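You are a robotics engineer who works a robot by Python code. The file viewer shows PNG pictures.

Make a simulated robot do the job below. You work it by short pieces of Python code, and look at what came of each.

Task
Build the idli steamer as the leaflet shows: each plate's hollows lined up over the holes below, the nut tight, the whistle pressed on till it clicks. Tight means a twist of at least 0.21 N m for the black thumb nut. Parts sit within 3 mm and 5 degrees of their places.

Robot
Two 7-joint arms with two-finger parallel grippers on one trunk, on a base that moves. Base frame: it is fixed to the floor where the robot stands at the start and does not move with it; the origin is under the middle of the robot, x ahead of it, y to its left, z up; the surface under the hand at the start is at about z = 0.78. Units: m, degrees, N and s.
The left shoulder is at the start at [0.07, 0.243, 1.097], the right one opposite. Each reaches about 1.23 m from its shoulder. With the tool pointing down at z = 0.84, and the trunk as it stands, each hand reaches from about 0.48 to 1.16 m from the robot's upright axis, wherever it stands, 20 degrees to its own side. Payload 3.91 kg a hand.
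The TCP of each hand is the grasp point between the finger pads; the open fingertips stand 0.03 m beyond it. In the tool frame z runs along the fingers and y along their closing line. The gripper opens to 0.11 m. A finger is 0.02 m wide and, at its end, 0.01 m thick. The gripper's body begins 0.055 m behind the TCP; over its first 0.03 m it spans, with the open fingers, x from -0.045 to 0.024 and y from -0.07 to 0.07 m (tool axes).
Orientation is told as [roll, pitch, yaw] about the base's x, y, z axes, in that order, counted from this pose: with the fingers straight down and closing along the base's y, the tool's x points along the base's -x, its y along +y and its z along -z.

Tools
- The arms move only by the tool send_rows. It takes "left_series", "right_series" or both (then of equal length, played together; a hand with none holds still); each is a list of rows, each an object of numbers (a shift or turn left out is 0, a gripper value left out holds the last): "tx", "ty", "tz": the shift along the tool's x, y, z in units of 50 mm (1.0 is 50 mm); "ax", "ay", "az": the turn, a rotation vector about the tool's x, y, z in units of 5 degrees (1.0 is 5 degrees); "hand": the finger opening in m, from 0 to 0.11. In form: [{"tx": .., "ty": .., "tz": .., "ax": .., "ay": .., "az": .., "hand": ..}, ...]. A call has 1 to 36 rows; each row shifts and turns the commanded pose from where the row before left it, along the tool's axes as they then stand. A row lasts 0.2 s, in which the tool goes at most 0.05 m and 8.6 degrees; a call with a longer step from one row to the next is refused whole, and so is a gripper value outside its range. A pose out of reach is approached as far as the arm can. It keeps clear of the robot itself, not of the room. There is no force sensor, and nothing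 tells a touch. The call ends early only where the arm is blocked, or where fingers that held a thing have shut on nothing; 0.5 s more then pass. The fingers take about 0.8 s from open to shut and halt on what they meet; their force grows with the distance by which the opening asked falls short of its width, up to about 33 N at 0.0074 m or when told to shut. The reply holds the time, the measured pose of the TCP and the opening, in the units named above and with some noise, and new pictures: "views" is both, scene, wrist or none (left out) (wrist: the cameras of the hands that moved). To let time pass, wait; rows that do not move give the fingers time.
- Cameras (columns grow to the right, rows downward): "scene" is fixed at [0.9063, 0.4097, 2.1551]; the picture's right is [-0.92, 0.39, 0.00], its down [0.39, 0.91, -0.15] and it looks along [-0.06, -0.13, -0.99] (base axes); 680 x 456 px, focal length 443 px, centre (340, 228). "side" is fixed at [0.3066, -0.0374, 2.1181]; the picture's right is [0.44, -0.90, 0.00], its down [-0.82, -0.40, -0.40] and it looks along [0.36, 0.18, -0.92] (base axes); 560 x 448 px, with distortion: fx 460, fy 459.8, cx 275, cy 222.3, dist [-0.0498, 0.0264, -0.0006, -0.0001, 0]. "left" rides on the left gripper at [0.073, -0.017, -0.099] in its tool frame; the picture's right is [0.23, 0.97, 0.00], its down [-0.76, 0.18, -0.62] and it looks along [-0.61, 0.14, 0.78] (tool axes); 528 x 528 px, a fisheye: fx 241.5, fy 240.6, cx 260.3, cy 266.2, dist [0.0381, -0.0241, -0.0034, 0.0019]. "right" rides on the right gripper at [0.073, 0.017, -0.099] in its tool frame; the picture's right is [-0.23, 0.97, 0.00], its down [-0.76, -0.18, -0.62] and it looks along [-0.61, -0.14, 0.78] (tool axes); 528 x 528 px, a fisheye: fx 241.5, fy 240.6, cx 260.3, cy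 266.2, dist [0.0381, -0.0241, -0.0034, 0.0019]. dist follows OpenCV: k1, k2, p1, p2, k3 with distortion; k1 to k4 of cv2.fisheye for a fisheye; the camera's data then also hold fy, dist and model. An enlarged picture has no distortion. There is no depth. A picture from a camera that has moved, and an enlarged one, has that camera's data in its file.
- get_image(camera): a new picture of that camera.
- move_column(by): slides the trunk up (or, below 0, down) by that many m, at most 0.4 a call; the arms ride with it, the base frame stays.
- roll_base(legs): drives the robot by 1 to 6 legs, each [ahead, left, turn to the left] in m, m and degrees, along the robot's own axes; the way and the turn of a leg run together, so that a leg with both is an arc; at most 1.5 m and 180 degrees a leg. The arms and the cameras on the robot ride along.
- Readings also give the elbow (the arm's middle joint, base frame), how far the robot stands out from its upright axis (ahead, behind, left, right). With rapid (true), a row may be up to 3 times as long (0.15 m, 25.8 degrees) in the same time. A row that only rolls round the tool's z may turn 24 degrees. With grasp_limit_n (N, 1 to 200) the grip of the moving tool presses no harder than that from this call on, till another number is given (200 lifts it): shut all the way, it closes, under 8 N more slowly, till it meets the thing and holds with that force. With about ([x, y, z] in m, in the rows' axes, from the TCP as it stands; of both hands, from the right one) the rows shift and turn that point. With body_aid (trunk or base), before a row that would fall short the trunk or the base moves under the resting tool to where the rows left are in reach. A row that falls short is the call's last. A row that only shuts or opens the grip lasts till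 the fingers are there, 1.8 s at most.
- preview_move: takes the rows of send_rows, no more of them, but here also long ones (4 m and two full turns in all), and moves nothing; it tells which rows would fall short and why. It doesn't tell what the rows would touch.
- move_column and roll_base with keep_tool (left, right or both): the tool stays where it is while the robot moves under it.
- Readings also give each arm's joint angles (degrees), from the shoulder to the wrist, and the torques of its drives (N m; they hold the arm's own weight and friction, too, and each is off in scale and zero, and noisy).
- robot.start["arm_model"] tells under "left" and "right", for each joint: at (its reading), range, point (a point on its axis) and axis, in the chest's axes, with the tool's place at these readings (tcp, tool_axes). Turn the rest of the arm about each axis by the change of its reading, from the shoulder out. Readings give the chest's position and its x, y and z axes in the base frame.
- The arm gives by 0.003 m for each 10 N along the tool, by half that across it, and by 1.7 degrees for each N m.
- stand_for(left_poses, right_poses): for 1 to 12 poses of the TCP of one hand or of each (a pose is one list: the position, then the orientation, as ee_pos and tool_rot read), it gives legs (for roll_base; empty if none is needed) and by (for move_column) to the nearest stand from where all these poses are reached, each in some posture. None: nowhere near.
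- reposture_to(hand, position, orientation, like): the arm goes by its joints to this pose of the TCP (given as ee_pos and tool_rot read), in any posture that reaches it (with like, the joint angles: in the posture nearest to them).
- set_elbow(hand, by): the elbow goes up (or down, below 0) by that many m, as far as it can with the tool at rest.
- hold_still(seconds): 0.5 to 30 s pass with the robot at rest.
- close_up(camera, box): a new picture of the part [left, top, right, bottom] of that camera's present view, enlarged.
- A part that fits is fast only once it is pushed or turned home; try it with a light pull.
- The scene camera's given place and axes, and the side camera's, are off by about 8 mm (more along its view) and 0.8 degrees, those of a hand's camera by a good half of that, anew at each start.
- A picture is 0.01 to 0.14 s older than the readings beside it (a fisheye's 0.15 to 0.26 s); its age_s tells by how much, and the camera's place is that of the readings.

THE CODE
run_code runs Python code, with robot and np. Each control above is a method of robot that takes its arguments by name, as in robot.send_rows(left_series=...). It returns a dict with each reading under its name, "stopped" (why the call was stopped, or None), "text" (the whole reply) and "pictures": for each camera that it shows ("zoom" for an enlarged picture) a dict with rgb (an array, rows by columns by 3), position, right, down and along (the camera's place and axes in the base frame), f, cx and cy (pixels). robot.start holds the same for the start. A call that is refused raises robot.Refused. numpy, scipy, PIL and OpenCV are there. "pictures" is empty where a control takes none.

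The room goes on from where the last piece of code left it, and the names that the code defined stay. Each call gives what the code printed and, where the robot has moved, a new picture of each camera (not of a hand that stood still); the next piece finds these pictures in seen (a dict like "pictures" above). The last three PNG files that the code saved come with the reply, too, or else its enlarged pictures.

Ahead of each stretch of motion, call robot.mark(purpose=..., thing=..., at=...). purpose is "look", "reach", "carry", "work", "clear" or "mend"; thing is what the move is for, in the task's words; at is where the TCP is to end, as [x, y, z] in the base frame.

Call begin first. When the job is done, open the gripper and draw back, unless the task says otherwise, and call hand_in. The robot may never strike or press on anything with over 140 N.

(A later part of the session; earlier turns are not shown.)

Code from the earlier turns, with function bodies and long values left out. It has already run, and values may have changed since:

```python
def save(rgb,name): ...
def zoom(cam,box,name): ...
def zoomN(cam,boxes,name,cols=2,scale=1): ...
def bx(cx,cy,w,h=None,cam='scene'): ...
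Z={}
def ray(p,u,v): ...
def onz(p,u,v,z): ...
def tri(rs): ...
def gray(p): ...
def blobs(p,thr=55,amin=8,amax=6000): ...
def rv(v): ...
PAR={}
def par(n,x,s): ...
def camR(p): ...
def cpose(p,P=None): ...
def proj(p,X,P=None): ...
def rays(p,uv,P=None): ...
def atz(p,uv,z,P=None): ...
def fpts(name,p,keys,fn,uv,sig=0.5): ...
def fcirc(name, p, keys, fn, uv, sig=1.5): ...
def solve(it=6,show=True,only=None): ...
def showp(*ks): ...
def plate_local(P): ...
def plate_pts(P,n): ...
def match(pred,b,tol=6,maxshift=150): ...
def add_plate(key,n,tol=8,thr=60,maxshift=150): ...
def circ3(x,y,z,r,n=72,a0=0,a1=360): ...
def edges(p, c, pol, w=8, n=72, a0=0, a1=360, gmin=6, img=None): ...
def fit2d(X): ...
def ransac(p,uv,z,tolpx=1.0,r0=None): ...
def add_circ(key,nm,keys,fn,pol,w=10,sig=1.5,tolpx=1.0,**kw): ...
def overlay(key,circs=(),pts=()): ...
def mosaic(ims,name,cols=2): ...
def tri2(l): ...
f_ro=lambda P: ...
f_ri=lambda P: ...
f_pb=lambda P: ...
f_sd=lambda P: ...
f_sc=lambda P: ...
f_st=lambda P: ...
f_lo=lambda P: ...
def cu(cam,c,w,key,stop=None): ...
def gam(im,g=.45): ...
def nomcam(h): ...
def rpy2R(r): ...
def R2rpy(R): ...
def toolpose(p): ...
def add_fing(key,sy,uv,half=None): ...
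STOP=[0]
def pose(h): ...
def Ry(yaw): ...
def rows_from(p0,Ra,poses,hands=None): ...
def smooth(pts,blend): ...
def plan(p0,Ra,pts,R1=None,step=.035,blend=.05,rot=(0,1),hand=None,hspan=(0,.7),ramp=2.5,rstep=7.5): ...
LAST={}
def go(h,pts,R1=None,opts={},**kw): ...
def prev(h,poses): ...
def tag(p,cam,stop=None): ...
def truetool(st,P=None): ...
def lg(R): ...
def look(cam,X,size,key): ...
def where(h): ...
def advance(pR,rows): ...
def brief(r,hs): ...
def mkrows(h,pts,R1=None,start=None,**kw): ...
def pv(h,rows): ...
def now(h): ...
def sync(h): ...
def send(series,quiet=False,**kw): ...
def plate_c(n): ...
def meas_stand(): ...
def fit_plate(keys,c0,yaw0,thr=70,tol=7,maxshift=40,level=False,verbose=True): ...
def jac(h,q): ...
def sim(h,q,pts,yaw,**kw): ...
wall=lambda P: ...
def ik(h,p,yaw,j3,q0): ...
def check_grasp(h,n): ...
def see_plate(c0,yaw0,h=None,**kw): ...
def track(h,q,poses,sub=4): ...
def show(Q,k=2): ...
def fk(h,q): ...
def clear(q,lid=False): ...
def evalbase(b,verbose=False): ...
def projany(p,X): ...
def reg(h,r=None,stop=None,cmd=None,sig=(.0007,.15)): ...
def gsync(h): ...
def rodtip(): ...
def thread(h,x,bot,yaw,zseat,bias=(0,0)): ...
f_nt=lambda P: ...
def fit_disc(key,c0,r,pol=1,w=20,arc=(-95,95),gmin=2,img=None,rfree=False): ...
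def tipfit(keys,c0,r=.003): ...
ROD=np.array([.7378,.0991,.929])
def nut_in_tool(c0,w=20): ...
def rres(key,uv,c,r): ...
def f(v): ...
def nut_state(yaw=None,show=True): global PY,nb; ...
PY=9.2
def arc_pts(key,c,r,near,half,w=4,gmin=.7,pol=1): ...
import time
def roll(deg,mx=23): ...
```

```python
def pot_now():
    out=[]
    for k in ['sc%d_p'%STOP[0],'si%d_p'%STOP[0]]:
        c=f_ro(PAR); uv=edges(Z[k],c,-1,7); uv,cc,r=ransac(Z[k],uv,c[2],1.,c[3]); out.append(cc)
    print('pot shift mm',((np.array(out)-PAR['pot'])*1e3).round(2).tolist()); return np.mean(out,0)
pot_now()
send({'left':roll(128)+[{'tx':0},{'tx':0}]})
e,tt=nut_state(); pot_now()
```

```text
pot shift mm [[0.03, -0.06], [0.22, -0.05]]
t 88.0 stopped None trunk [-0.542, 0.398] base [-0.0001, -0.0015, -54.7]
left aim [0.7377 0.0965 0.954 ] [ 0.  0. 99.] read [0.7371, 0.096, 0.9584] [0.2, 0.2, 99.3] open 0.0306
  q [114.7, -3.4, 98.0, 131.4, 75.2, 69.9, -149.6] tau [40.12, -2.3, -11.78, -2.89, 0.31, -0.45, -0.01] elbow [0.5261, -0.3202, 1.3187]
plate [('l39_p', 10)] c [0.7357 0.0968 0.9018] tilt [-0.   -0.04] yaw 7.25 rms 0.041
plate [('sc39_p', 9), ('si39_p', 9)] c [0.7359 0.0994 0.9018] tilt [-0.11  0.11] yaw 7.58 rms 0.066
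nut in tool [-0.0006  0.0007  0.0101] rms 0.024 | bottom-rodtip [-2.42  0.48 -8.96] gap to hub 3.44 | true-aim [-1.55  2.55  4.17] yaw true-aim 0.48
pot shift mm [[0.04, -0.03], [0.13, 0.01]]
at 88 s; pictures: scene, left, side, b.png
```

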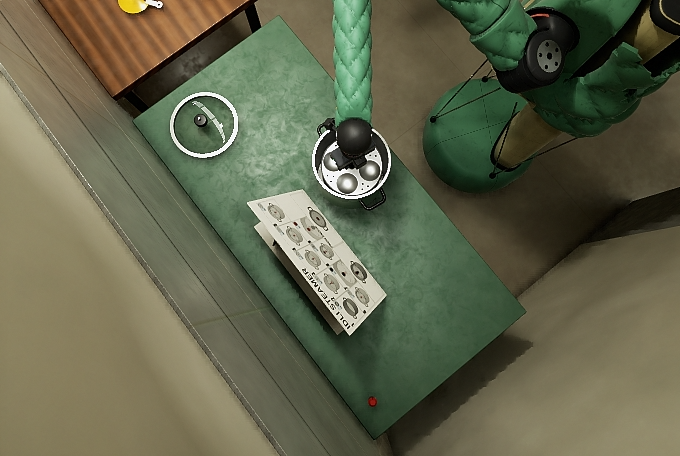

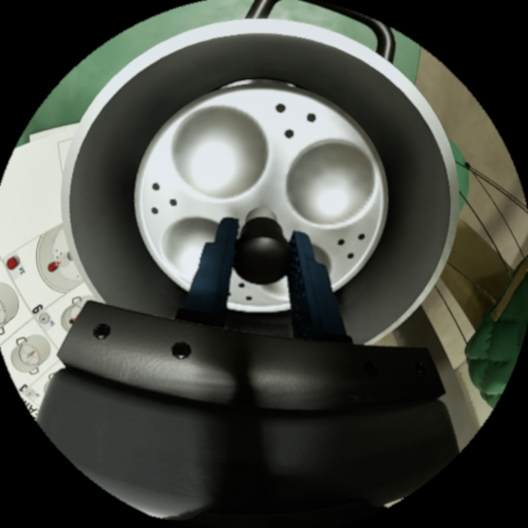

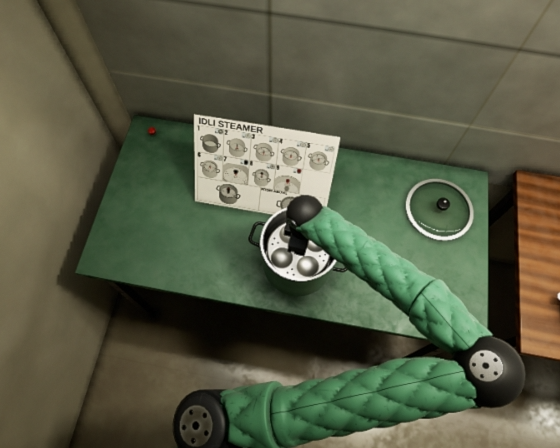

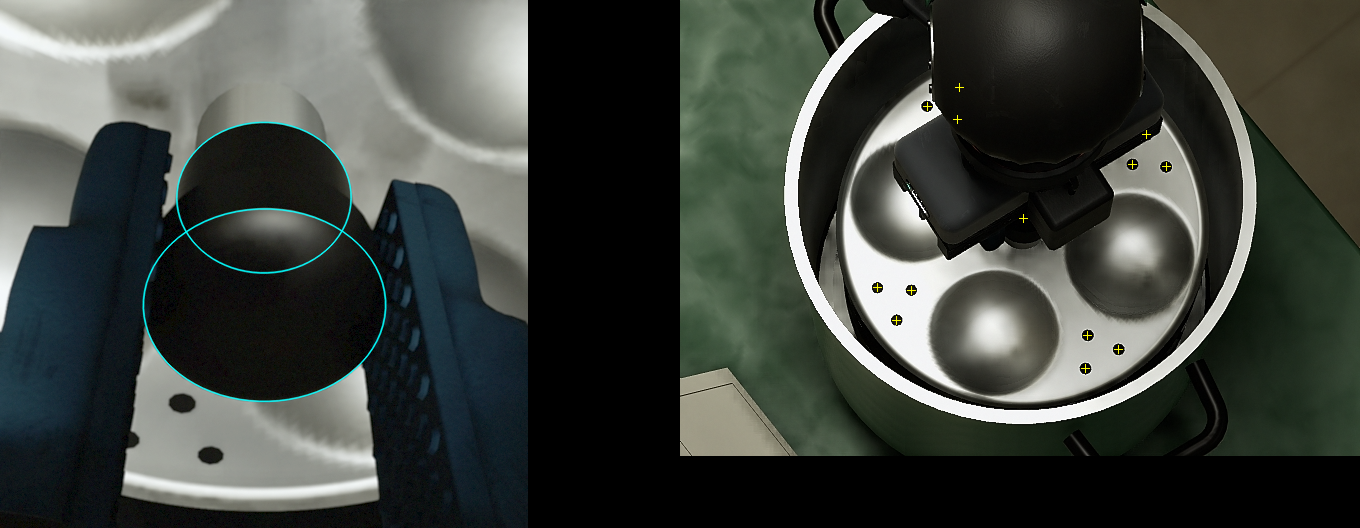

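```python
pot=PAR['pot'].copy(); nutxy=ROD[:2]+e[:2]; print(pot,nutxy,rodtip())
t,R=now('left'); d=pot-nutxy
def shift_row(R,dw,**k): v=R.T@np.array(dw,float)/.05; return dict(tx=float(v[0]),ty=float(v[1]),tz=float(v[2]),**k)
axis0=ROD[:2]+[-.00055,-.00193]; aim=t[:2]+(pot-axis0)
rows=[shift_row(R,[*d*.55,.0005]),shift_row(R,[*d*.55,.0005]),{'tx':0},{'hand':.05},shift_row(R,[*(aim-t[:2]-d*1.1),0])]+roll(-308)+[{'tx':0},{'tx':0}]
send({'left':rows})
ROD=np.array([*pot,rodtip()[2]]); TOPZ=.9019; nb=np.array([.0017,.0002,.009])
e,tt=nut_state()
```

```text
[0.7378 0.098 ] [0.7354 0.0996] [0.7382 0.0989 0.9282]
t 93.0 stopped None trunk [-0.542, 0.398] base [-0.0001, -0.0015, -54.8]
left aim [0.7383 0.0974 0.955 ] [-0.  0. 47.] read [0.7384, 0.0971, 0.9553] [0.1, -0.1, 47.0] open 0.0507
  q [94.0, -4.0, 85.4, 131.5, 84.3, 91.1, 154.2] tau [44.99, 1.3, -15.13, -1.15, -0.28, 0.23, 0.14] elbow [0.5488, -0.3585, 1.138]
plate [('l40_p', 6)] c [0.7375 0.0964 0.9019] tilt [-0.03  0.1 ] yaw 7.59 rms 0.028
plate [('sc40_p', 7), ('si40_p', 6)] c [0.7382 0.0986 0.902 ] tilt [-0.25  0.  ] yaw 7.62 rms 0.067
nut in tool [0.0009 0.0011 0.0082] rms 0.024 | bottom-rodtip [ 0.11  0.77 -8.05] gap to hub 3.37 | true-aim [1.01 1.23 1.36] yaw true-aim -0.03
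at 93 s; pictures: scene, left, side, b.png
```

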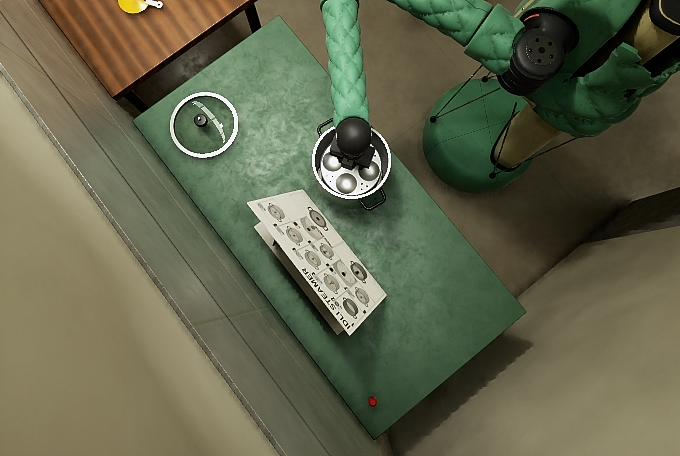

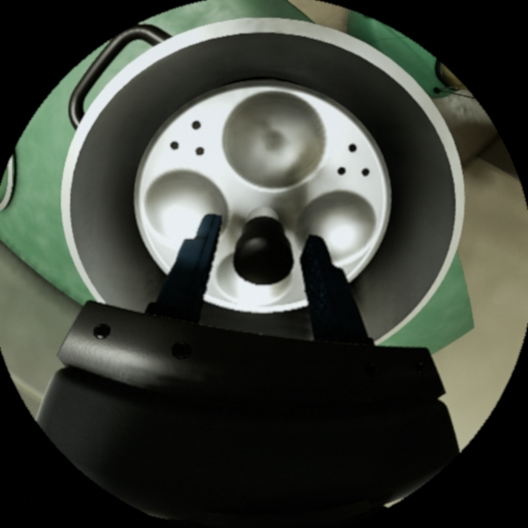

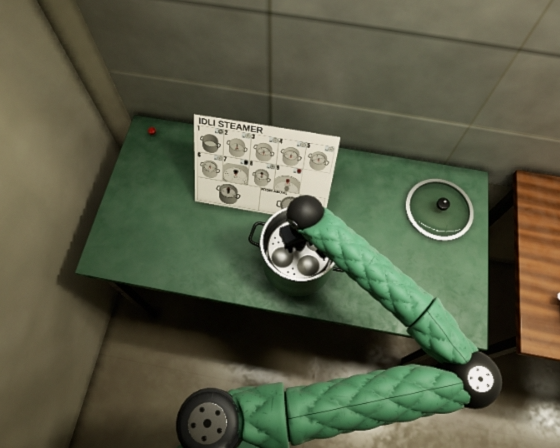

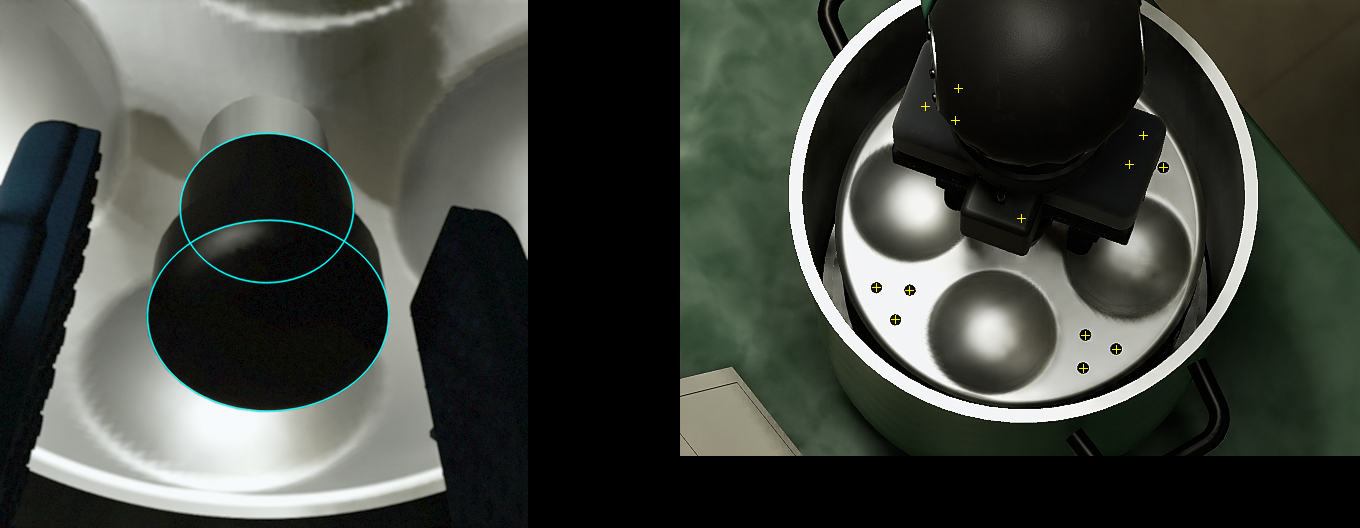

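```python
AX=np.array([.0017,.0007])
def grip_rows(nb,press=.002):
    d=nb[:2]-AX
    return [{'tx':d[0]/.05,'ty':d[1]/.05,'hand':.04},{'hand':0},{'tz':press/.05}]
send({'left':grip_rows(nb)+roll(308)+[{'tx':0},{'tx':0}]})
nb[:2]=AX; e,tt=nut_state()
```

```text
t 97.6 stopped None trunk [-0.542, 0.398] base [-0.0001, -0.0015, -54.8]
left aim [0.7385 0.0983 0.953 ] [ 0.  0. 99.] read [0.7382, 0.0985, 0.9556] [-0.1, 0.0, 98.7] open 0.0301
  q [113.5, -3.1, 97.7, 131.4, 76.1, 70.5, -150.8] tau [41.03, -2.76, -13.09, -2.65, -0.3, 0.07, -0.07] elbow [0.5297, -0.3218, 1.3104]
plate [('l41_p', 9)] c [0.739  0.0952 0.9007] tilt [-0.06 -0.06] yaw 7.56 rms 0.03
plate [('sc41_p', 8), ('si41_p', 8)] c [0.7381 0.099  0.9018] tilt [-0.13  0.17] yaw 7.41 rms 0.061
nut in tool [0.002  0.0006 0.0083] rms 0.024 | bottom-rodtip [-0.25  1.23 -9.23] gap to hub 2.38 | true-aim [-0.7   3.06  2.27] yaw true-aim -0.35
at 98 s; pictures: scene, left, side, b.png
```

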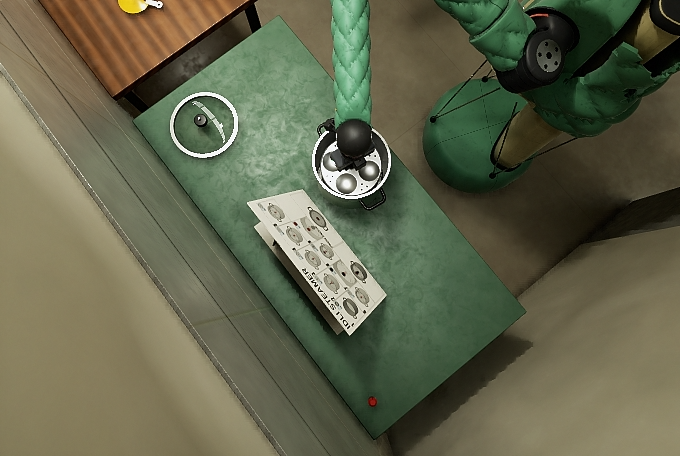

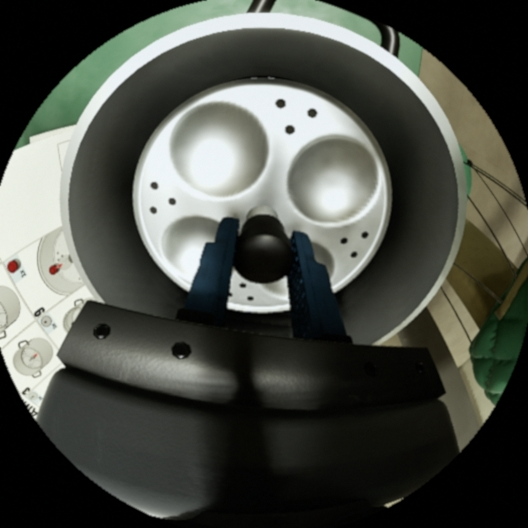

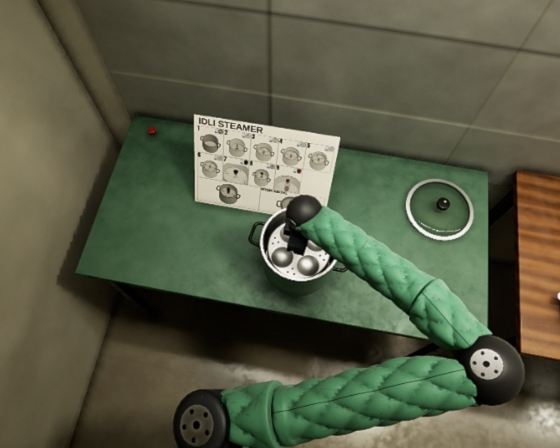

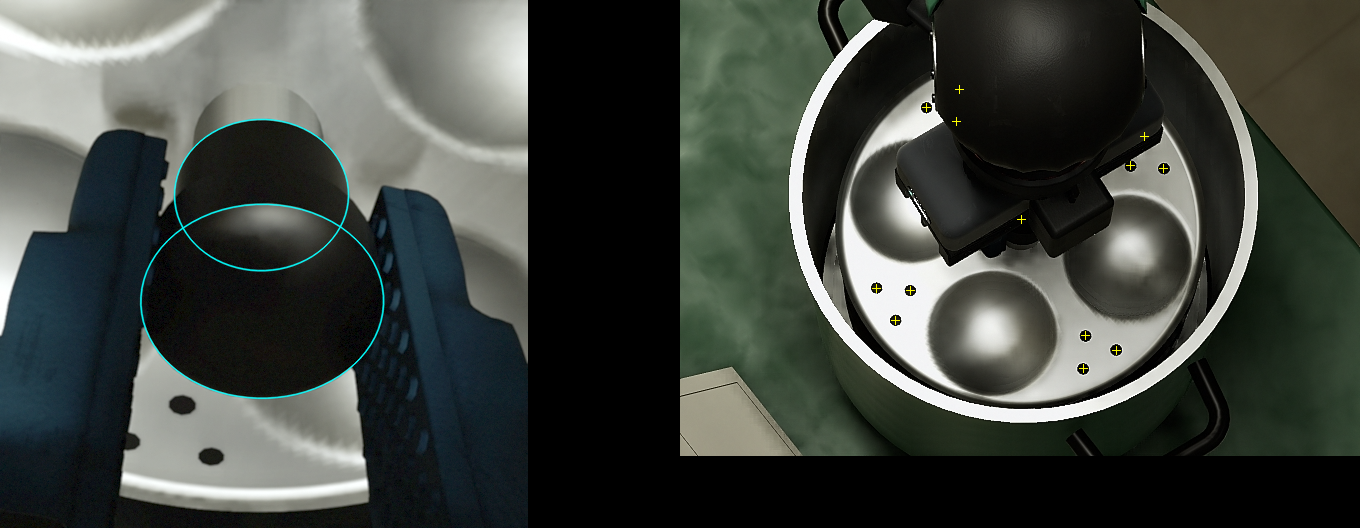

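```python
t,R=now('left')
send({'left':[{'hand':.046},shift_row(R,[0,-.0003,0])]+roll(-308)+[{'tx':0},{'hand':0},{'tz':.0012/.05}]},quiet=True)
send({'left':roll(314)+[{'tx':0},{'tx':0}]})
e,tt=nut_state()
```

```text
t 106.4 stopped None trunk [-0.542, 0.398] base [-0.0001, -0.0015, -54.7]
left aim [0.7385 0.098  0.9518] [ 0.  0. 93.] read [0.7391, 0.0976, 0.9527] [0.1, -0.2, 92.8] open 0.0307
  q [112.8, -3.3, 97.5, 131.4, 76.5, 70.9, -156.7] tau [42.04, -5.52, -12.73, -2.19, -0.4, 0.85, -0.01] elbow [0.532, -0.327, 1.3038]
plate [('l43_p', 11)] c [0.7382 0.0951 0.9002] tilt [-0.01 -0.02] yaw 7.22 rms 0.053
plate [('sc43_p', 7), ('si43_p', 8)] c [0.7379 0.0989 0.9018] tilt [-0.14  0.15] yaw 7.13 rms 0.072
nut in tool [0.0017 0.0007 0.0067] rms 0.028 | bottom-rodtip [ -0.36   1.02 -10.31] gap to hub 1.28 | true-aim [-0.49  2.72  0.84] yaw true-aim -0.25
at 106 s; pictures: scene, left, side, b.png
```

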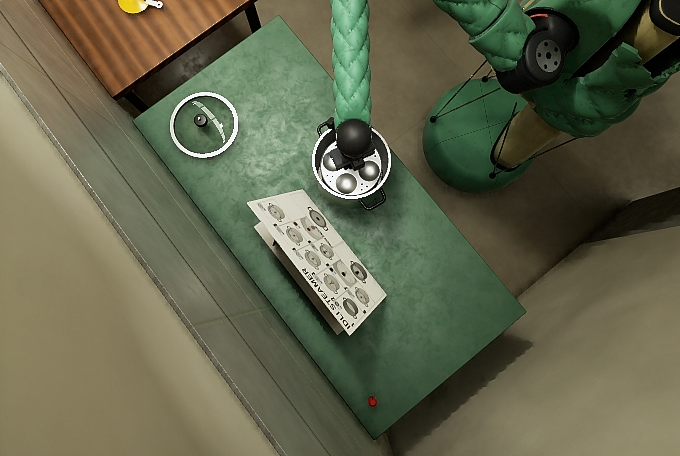

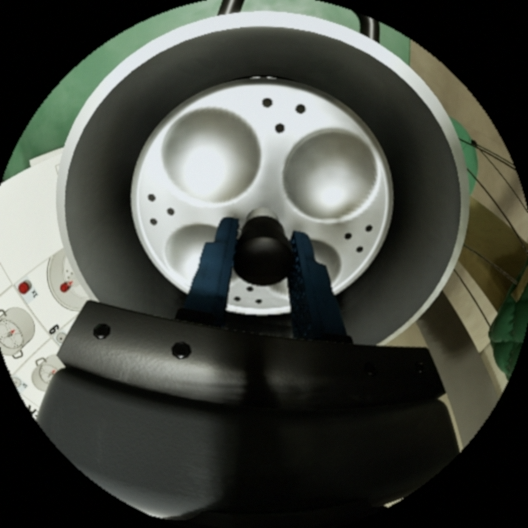

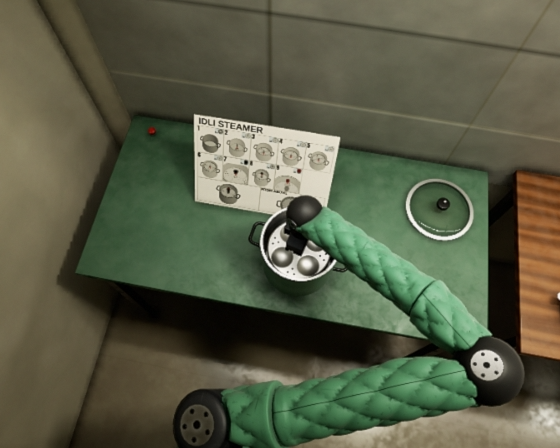

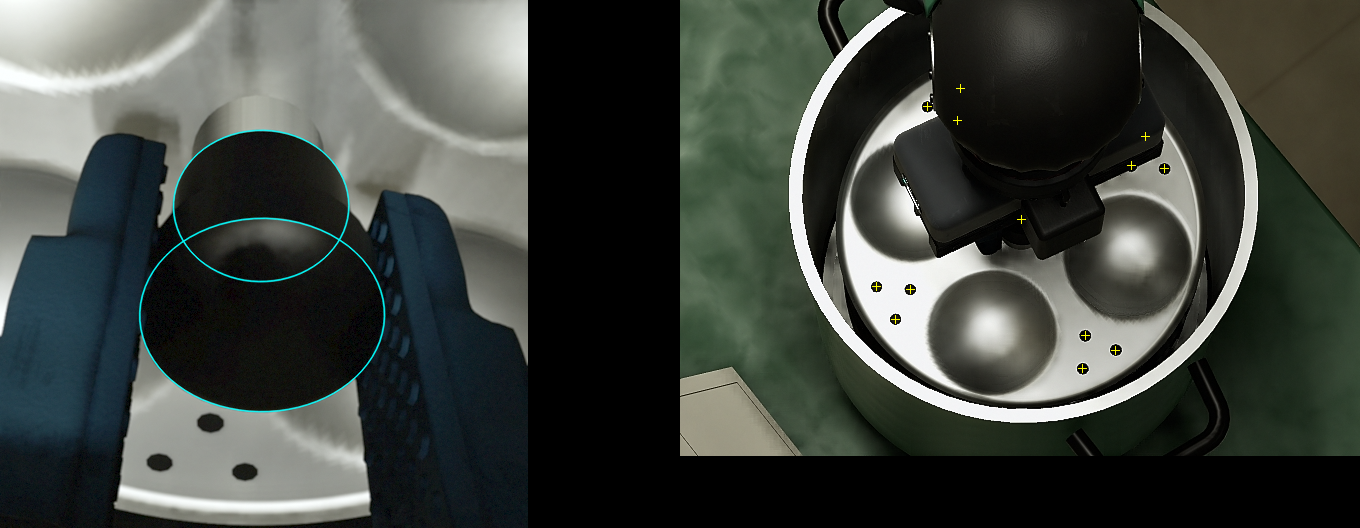

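```python
t,R=now('left')
send({'left':[{'hand':.046},shift_row(R,[0,-.0004,0.001])]+roll(-314)+[{'tx':0},{'hand':0},{'tz':.004/.05}]})
def slow(deg,per=6):
    n=int(np.ceil(abs(deg)/per)); return [{'az':deg/n/5}]*n
def top_yaw():
    global PY
    ks=['sc%d_p'%STOP[0],'si%d_p'%STOP[0]]; look('scene',[*ROD[:2],TOPZ],.2,ks[0]); look('side',[*ROD[:2],TOPZ],.2,ks[1]); xx,P=fit_plate(ks,[*ROD[:2],TOPZ],PY); PY=np.degrees(xx[5]); return xx
tot=0
for rows in [[{'az':a/5} for a in (11,22,23,23,22,16,10,7,7,7,7,7,7,7)],slow(48,7),slow(46,6),slow(44,5.5)]:
    y0=PY; send({'left':rows},quiet=True); tot+=sum(r['az'] for r in rows)*5; top_yaw(); tq=LAST['left_joint torques']; print(round(tot),'tau',tq,'yaw read',LAST['left_tool_rot'][2],'aim',R2rpy(now('left')[1])[2].round(2))
    if abs(PY-y0)>.8 or abs(tq[6]-.05)>.22: break
e,tt=nut_state()
```

```text
t 111.7 stopped None trunk [-0.542, 0.398] base [-0.0001, -0.0015, -54.8]
left aim [0.7385 0.0976 0.9488] [-0.  0. 47.] read [0.7385, 0.0972, 0.9537] [0.2, -0.2, 47.0] open 0.0303
  q [93.3, -3.8, 85.4, 131.3, 84.6, 91.6, 154.2] tau [40.19, 1.34, -9.86, -0.03, -0.54, 0.4, 0.11] elbow [0.553, -0.3602, 1.1326]
plate [('sc45_p', 7), ('si45_p', 8)] c [0.7381 0.0984 0.9018] tilt [-0.12  0.13] yaw 7.09 rms 0.062
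176 tau [40.44, -2.58, -10.23, -1.05, -0.13, 0.38, 0.21] yaw read -129.0 aim -129.0
plate [('sc46_p', 9), ('si46_p', 8)] c [0.7381 0.0984 0.9018] tilt [-0.12  0.04] yaw 7.08 rms 0.074
224 tau [41.52, -1.61, -10.47, -1.23, 0.05, 0.52, 0.04] yaw read -177.0 aim -177.0
plate [('sc47_p', 8), ('si47_p', 8)] c [0.738  0.0984 0.9018] tilt [-0.11  0.08] yaw 7.08 rms 0.072
270 tau [39.83, -2.19, -10.01, -2.06, -0.5, 0.36, 0.1] yaw read 137.3 aim 137.0
plate [('sc48_p', 8), ('si48_p', 8)] c [0.738  0.0984 0.9018] tilt [-0.19  0.18] yaw 7.06 rms 0.072
314 tau [40.05, -1.72, -11.72, -1.57, -0.19, -0.05, 0.15] yaw read 92.9 aim 93.0
plate [('l48_p', 11)] c [0.7378 0.0957 0.901 ] tilt [ 0.02 -0.03] yaw 4.75 rms 0.055
plate [('sc48_p', 8), ('si48_p', 8)] c [0.738  0.0984 0.9018] tilt [-0.19  0.18] yaw 7.06 rms 0.071
nut in tool [0.0014 0.0006 0.0087] rms 0.029 | bottom-rodtip [ -0.24   0.46 -11.37] gap to hub 0.22 | true-aim [-0.44  2.31  4.76] yaw true-aim 2.23
at 121 s; pictures: scene, side, b.png
```

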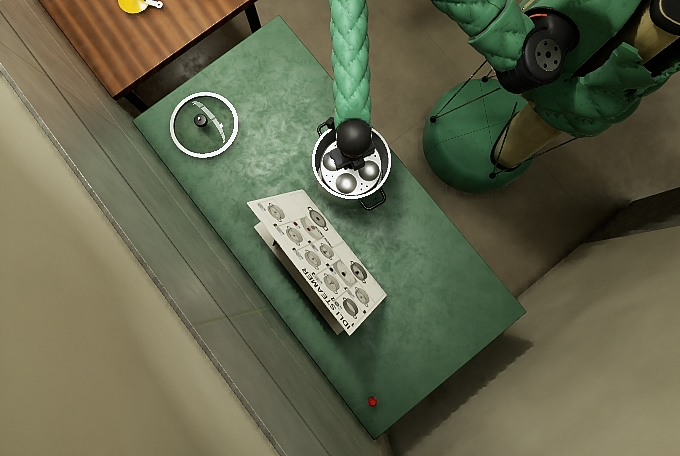

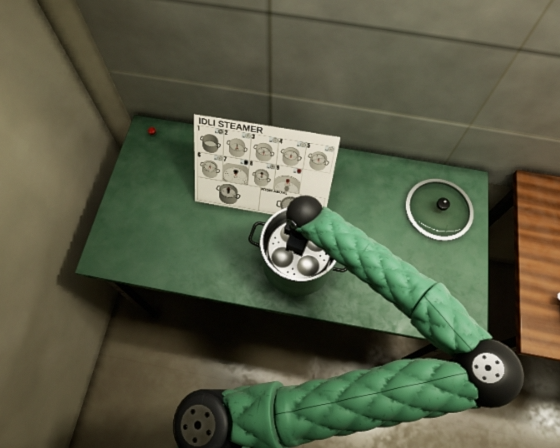

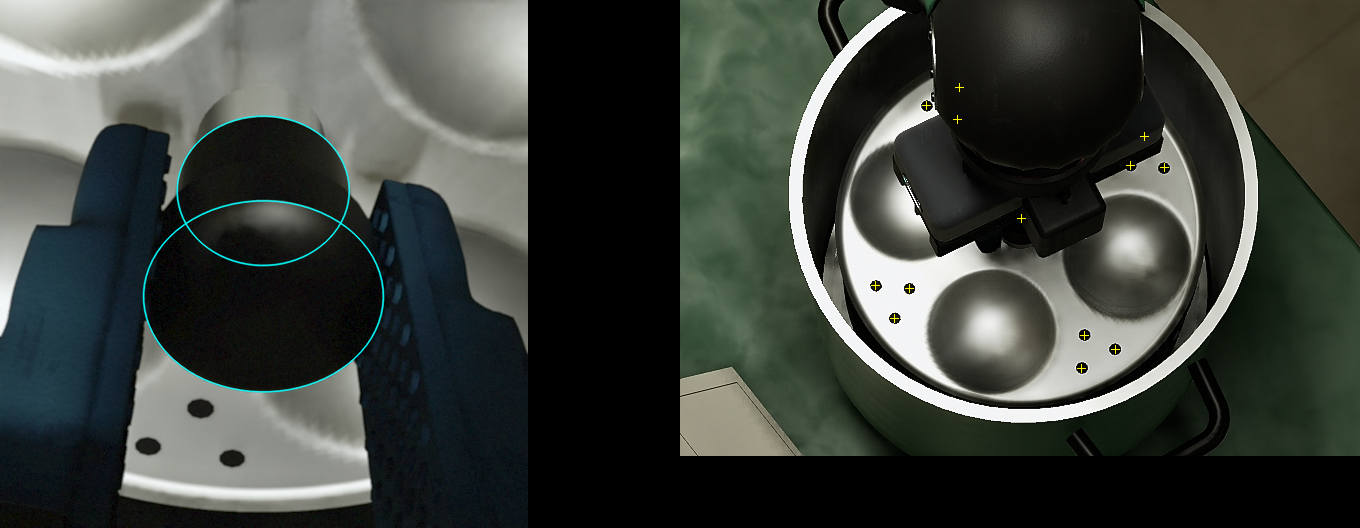

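```python
t,R=now('left')
send({'left':[shift_row(R,[0,0,0.0035]),{'hand':.046}]+roll(-210)+[{'tx':0},{'hand':0},{'tz':.005/.05}]})
LOG=[];tot=0
for i in range(7):
    y0=PY; send({'left':slow(25,5)},quiet=True); tot+=25; top_yaw(); tq=LAST['left_joint torques']; print(round(tot),'tau',tq,'yaw read',LAST['left_tool_rot'][2],'aim',R2rpy(now('left')[1])[2].round(2),'open',LAST['left_opening'])
    if abs(PY-y0)>.5 or abs(tq[6]-.1)>.2: break
e,tt=nut_state(); pot_now()
```

```text
t 124.8 stopped None trunk [-0.542, 0.398] base [-0.0001, -0.0015, -54.8]
left aim [0.7385 0.0976 0.9473] [ -0.  -0. -57.] read [0.7386, 0.0973, 0.9536] [0.2, 0.1, -56.8] open 0.0303
  q [97.4, -4.1, 88.0, 131.4, 83.2, 87.2, 50.7] tau [38.78, 1.04, -10.06, -0.25, -0.49, 0.6, -0.06] elbow [0.5456, -0.3585, 1.1674]
plate [('sc50_p', 8), ('si50_p', 8)] c [0.738  0.0983 0.9018] tilt [-0.13  0.17] yaw 7.06 rms 0.078
25 tau [39.56, 0.48, -10.3, -1.32, -0.45, 0.06, 0.28] yaw read -81.8 aim -82.0 open 0.0303
plate [('sc51_p', 5), ('si51_p', 8)] c [0.738  0.0982 0.9019] tilt [-0.15  0.27] yaw 7.05 rms 0.05
50 tau [40.55, -0.74, -10.03, -1.65, -0.24, 0.57, 0.11] yaw read -106.9 aim -107.0 open 0.0303
plate [('sc52_p', 7), ('si52_p', 8)] c [0.738  0.0982 0.9018] tilt [-0.13  0.16] yaw 7.05 rms 0.069
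75 tau [40.31, -1.65, -8.75, -0.28, -0.41, 1.01, 0.15] yaw read -132.1 aim -132.0 open 0.0303
plate [('sc53_p', 7), ('si53_p', 8)] c [0.738  0.0982 0.9018] tilt [-0.11  0.11] yaw 7.06 rms 0.067
100 tau [39.54, 1.28, -9.81, -1.73, -0.45, 0.1, 0.18] yaw read -157.0 aim -157.0 open 0.0303
plate [('sc54_p', 9), ('si54_p', 8)] c [0.7379 0.0983 0.9018] tilt [-0.13  0.07] yaw 7.05 rms 0.082
125 tau [39.73, -1.02, -9.04, -1.73, -0.46, 0.38, 0.25] yaw read 178.1 aim 178.0 open 0.0303
plate [('sc55_p', 8), ('si55_p', 8)] c [0.7379 0.0983 0.9018] tilt [-0.14  0.09] yaw 7.04 rms 0.076
150 tau [40.44, -1.27, -11.52, -1.97, 0.1, -0.01, -0.03] yaw read 152.9 aim 153.0 open 0.0303
plate [('sc56_p', 8), ('si56_p', 8)] c [0.7379 0.0982 0.9017] tilt [-0.12  0.09] yaw 6.98 rms 0.073
175 tau [40.51, -1.28, -10.73, -2.34, -0.23, 0.15, 0.09] yaw read 128.1 aim 128.0 open 0.0303
plate [('l56_p', 8)] c [0.7402 0.0941 0.9005] tilt [-0.16 -0.06] yaw 4.75 rms 0.045
plate [('sc56_p', 8), ('si56_p', 8)] c [0.7379 0.0982 0.9017] tilt [-0.12  0.09] yaw 6.98 rms 0.073
nut in tool [0.0011 0.0006 0.0087] rms 0.03 | bottom-rodtip [ -0.44   0.41 -12.16] gap to hub -0.5 | true-aim [-1.38  2.03  5.46] yaw true-aim 2.26
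pot shift mm [[-0.04, -0.02], [0.05, 0.03]]
at 134 s; pictures: scene, left, side, b.png
```

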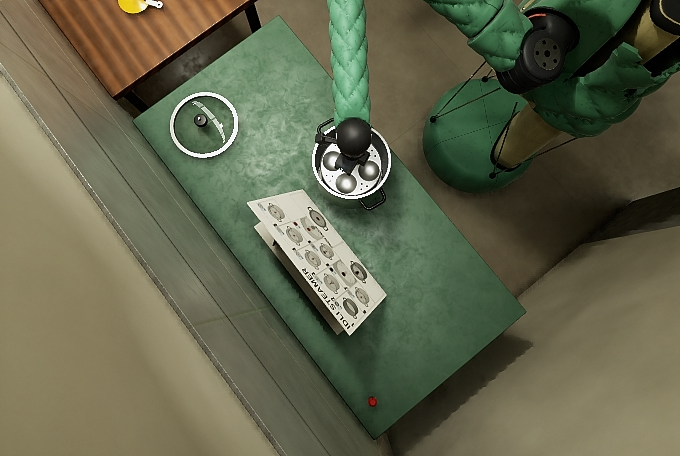

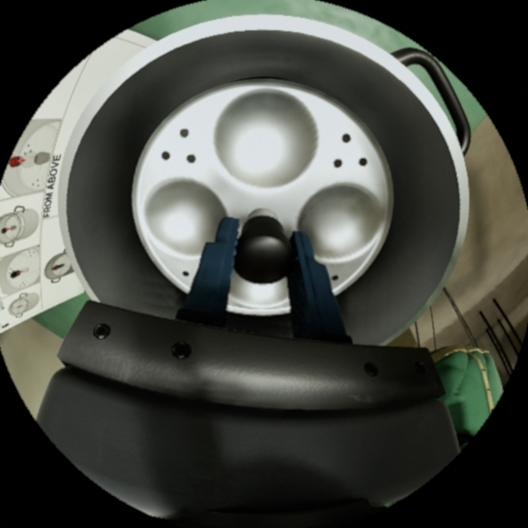

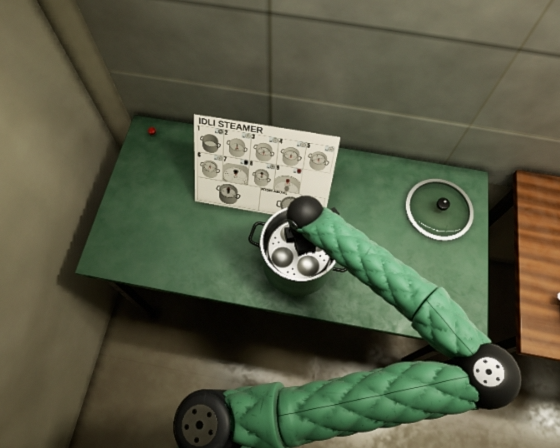

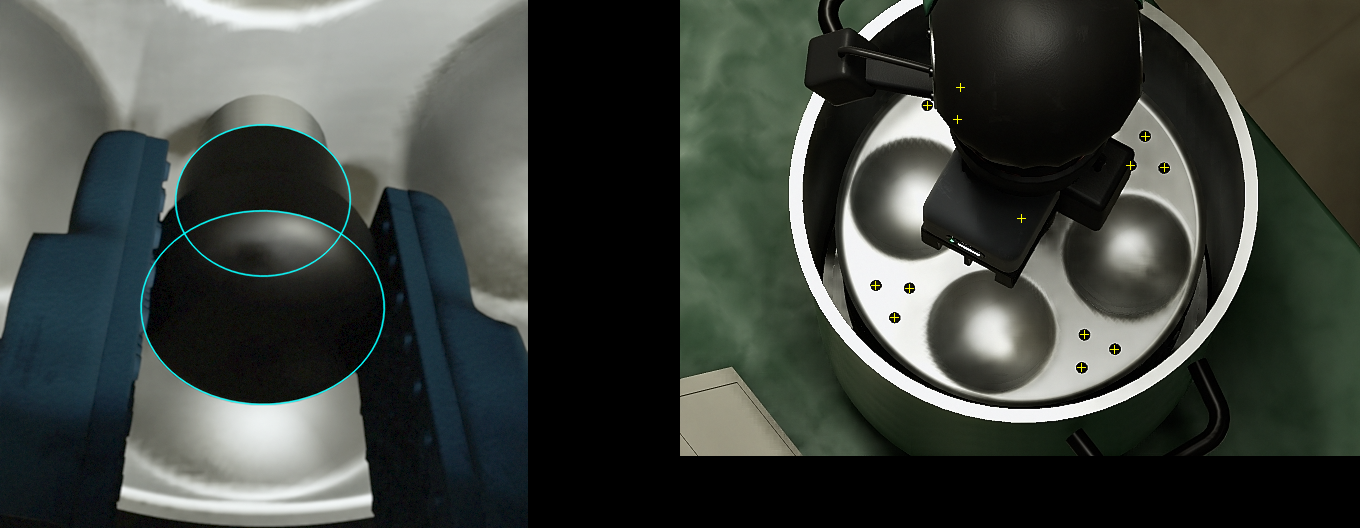

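```python
print(LAST['left_joint angles'])
for a in (25,18):
    y0=PY; send({'left':slow(a,5)},quiet=True); tot+=a; top_yaw(); tq=LAST['left_joint torques']; print(round(tot),'tau',tq,'yaw read',LAST['left_tool_rot'][2],'aim',R2rpy(now('left')[1])[2].round(2),'open',LAST['left_opening'],LAST['left_joint angles'])
    if abs(PY-y0)>.5 or abs(tq[6]-.1)>.25: break
e,tt=nut_state(); pot_now()
```

```text
[107.5, -4.0, 94.3, 131.4, 79.1, 76.4, -122.6]
plate [('sc57_p', 8), ('si57_p', 8)] c [0.7379 0.0982 0.9017] tilt [-0.12  0.1 ] yaw 6.81 rms 0.075
200 tau [39.71, -2.06, -9.96, -2.82, -0.21, 0.05, -0.23] yaw read 103.5 aim 103.0 open 0.0303 [109.3, -3.8, 95.4, 131.4, 78.4, 74.6, -146.9]
plate [('l57_p', 9)] c [0.7376 0.0956 0.9012] tilt [-0.09  0.12] yaw 5.34 rms 0.056
plate [('sc57_p', 8), ('si57_p', 8)] c [0.7379 0.0982 0.9017] tilt [-0.12  0.1 ] yaw 6.81 rms 0.074
nut in tool [0.001  0.0007 0.0087] rms 0.026 | bottom-rodtip [ -0.29   0.44 -12.22] gap to hub -0.51 | true-aim [-0.66  2.01  5.39] yaw true-aim 1.9
pot shift mm [[-0.04, -0.04], [0.06, 0.02]]
at 135 s; pictures: scene, left, side, b.png
```

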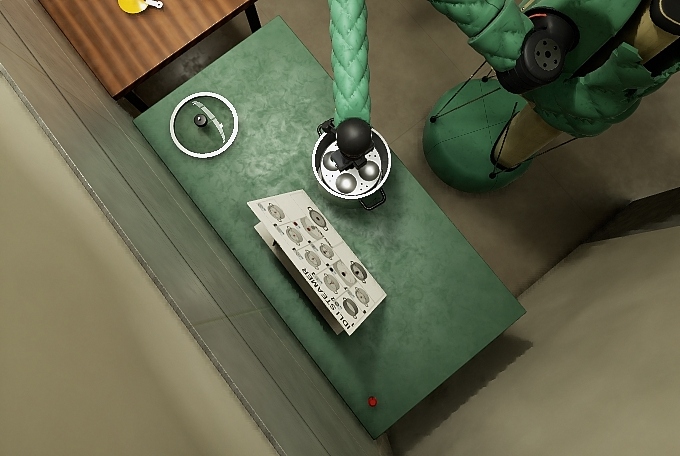

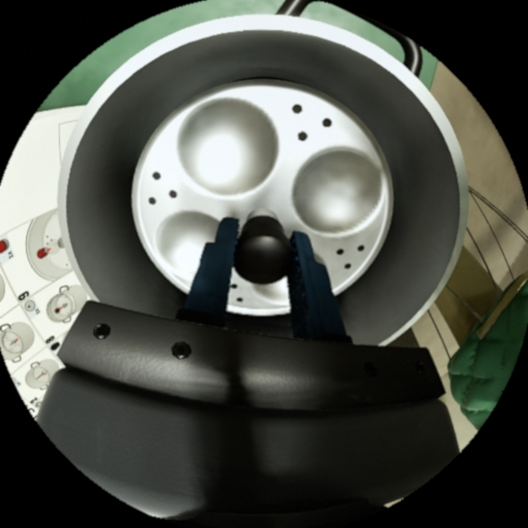

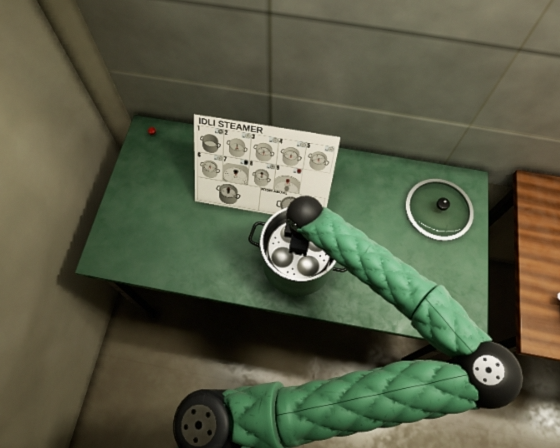

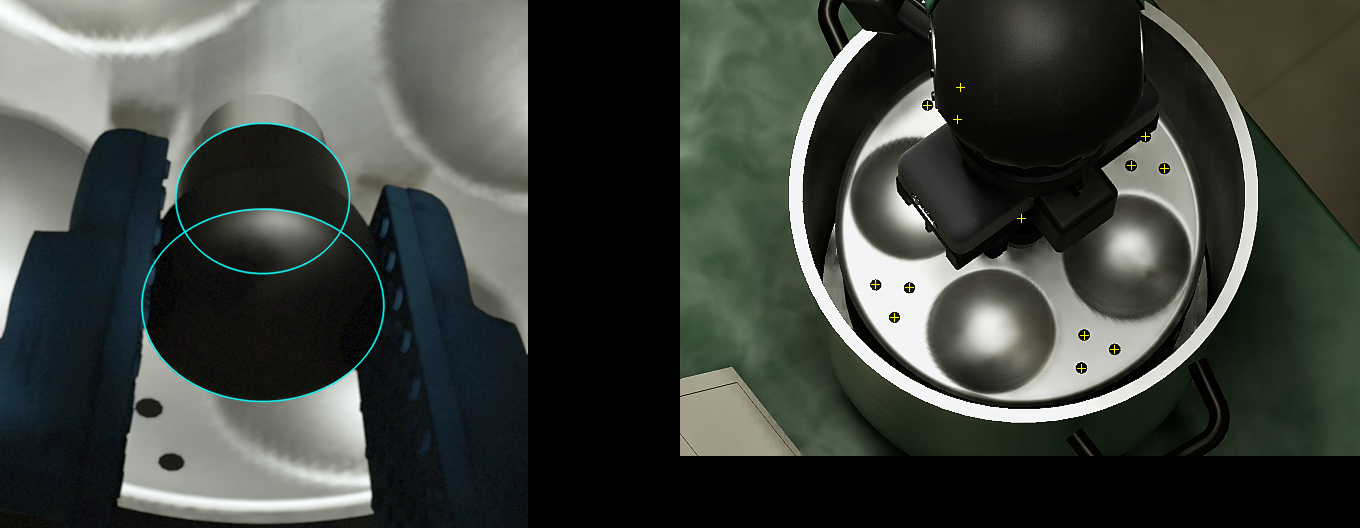

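```python
send({'left':[{'az':.4},{'az':.4},{'tx':0}]}); tot+=4
e,tt=nut_state(); pot_now()
```

```text
t 136.0 stopped None trunk [-0.542, 0.398] base [-0.0001, -0.0015, -54.8]
left aim [0.7385 0.0976 0.9473] [ 0.  0. 99.] read [0.7393, 0.097, 0.9527] [-0.2, -0.1, 99.6] open 0.0303
  q [109.6, -3.7, 95.6, 131.4, 78.3, 74.3, -150.8] tau [38.23, -2.66, -10.49, -2.24, -0.13, -0.5, -0.24] elbow [0.5336, -0.3348, 1.2737]
plate [('l58_p', 9)] c [0.7386 0.0952 0.9019] tilt [0.02 0.07] yaw 5.82 rms 0.044
plate [('sc58_p', 8), ('si58_p', 8)] c [0.7379 0.0983 0.9017] tilt [-0.16  0.09] yaw 6.78 rms 0.067
nut in tool [0.001  0.0006 0.0087] rms 0.025 | bottom-rodtip [ -0.27   0.41 -12.28] gap to hub -0.57 | true-aim [-0.58  1.89  5.42] yaw true-aim 1.4
pot shift mm [[-0.04, -0.04], [0.08, 0.02]]
at 136 s; pictures: scene, left, side, b.png
```

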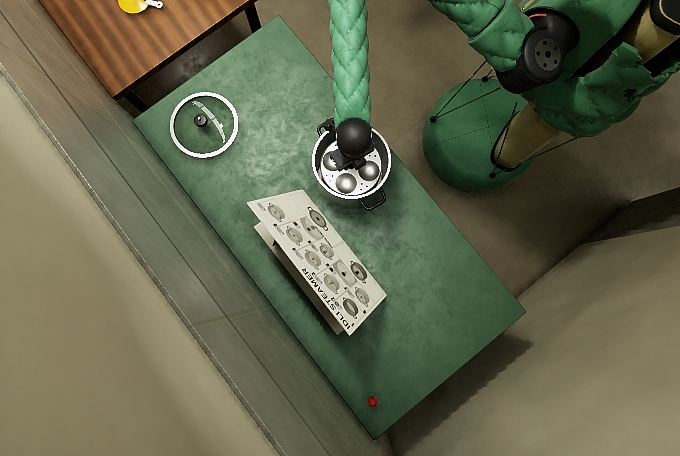

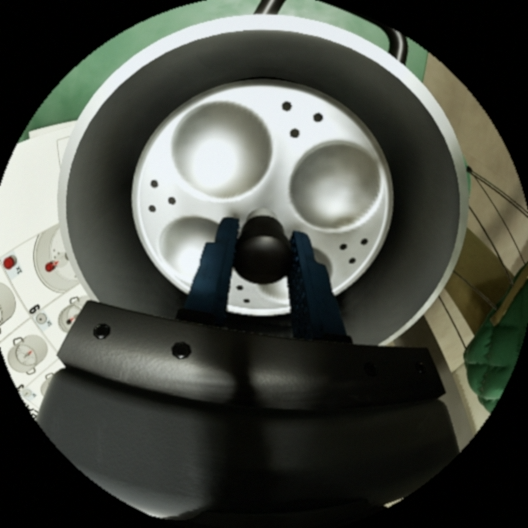

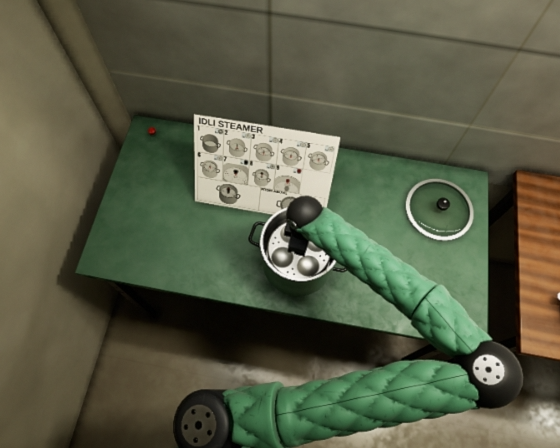

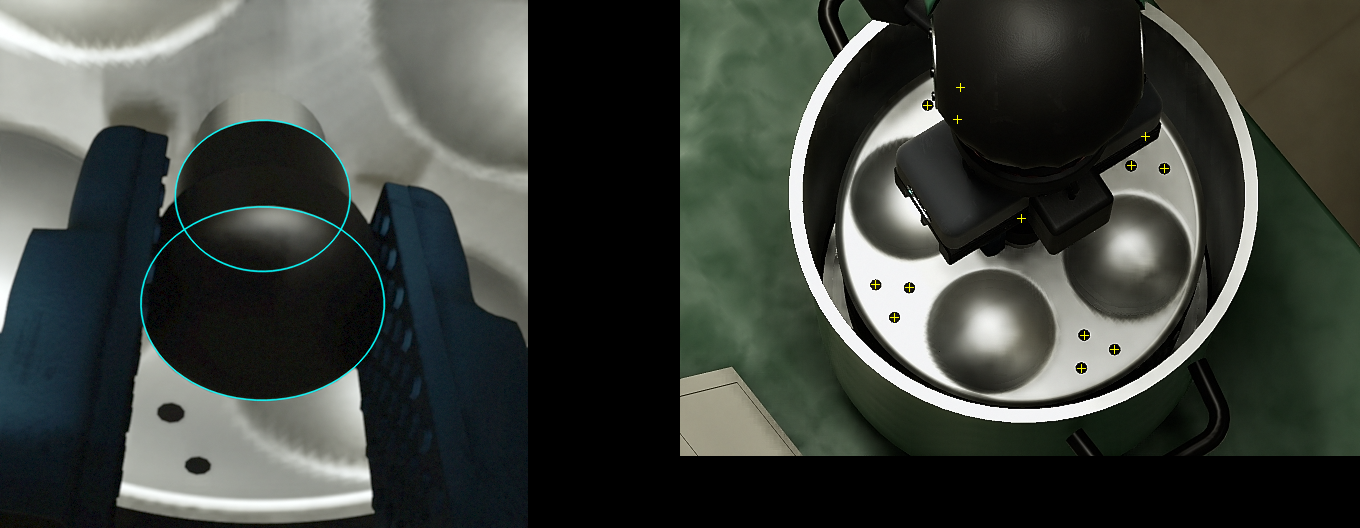

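```python
send({'left':[{'az':.3},{'az':.3},{'tx':0},{'tx':0},{'tx':0}]}); tot+=3
e,tt=nut_state(); pot_now()
```

```text
t 137.1 stopped None trunk [-0.542, 0.398] base [-0.0001, -0.0015, -54.8]
left aim [0.7385 0.0976 0.9473] [ 0.  0. 96.] read [0.7393, 0.0971, 0.9527] [-0.2, -0.1, 96.4] open 0.0303
  q [109.9, -3.6, 95.8, 131.4, 78.2, 74.0, -153.9] tau [39.26, -0.34, -11.73, -2.58, -0.25, -1.08, -0.15] elbow [0.5361, -0.335, 1.2789]
plate [('l59_p', 9)] c [0.738  0.0945 0.9006] tilt [-0.08  0.02] yaw 6.89 rms 0.046
plate [('sc59_p', 8), ('si59_p', 8)] c [0.7379 0.0984 0.9017] tilt [-0.19  0.18] yaw 6.71 rms 0.078
nut in tool [0.0011 0.0006 0.0087] rms 0.025 | bottom-rodtip [ -0.29   0.51 -12.21] gap to hub -0.51 | true-aim [-0.58  2.06  5.43] yaw true-aim 0.28
pot shift mm [[-0.04, -0.03], [0.09, 0.02]]
at 137 s; pictures: scene, left, side, b.png
```

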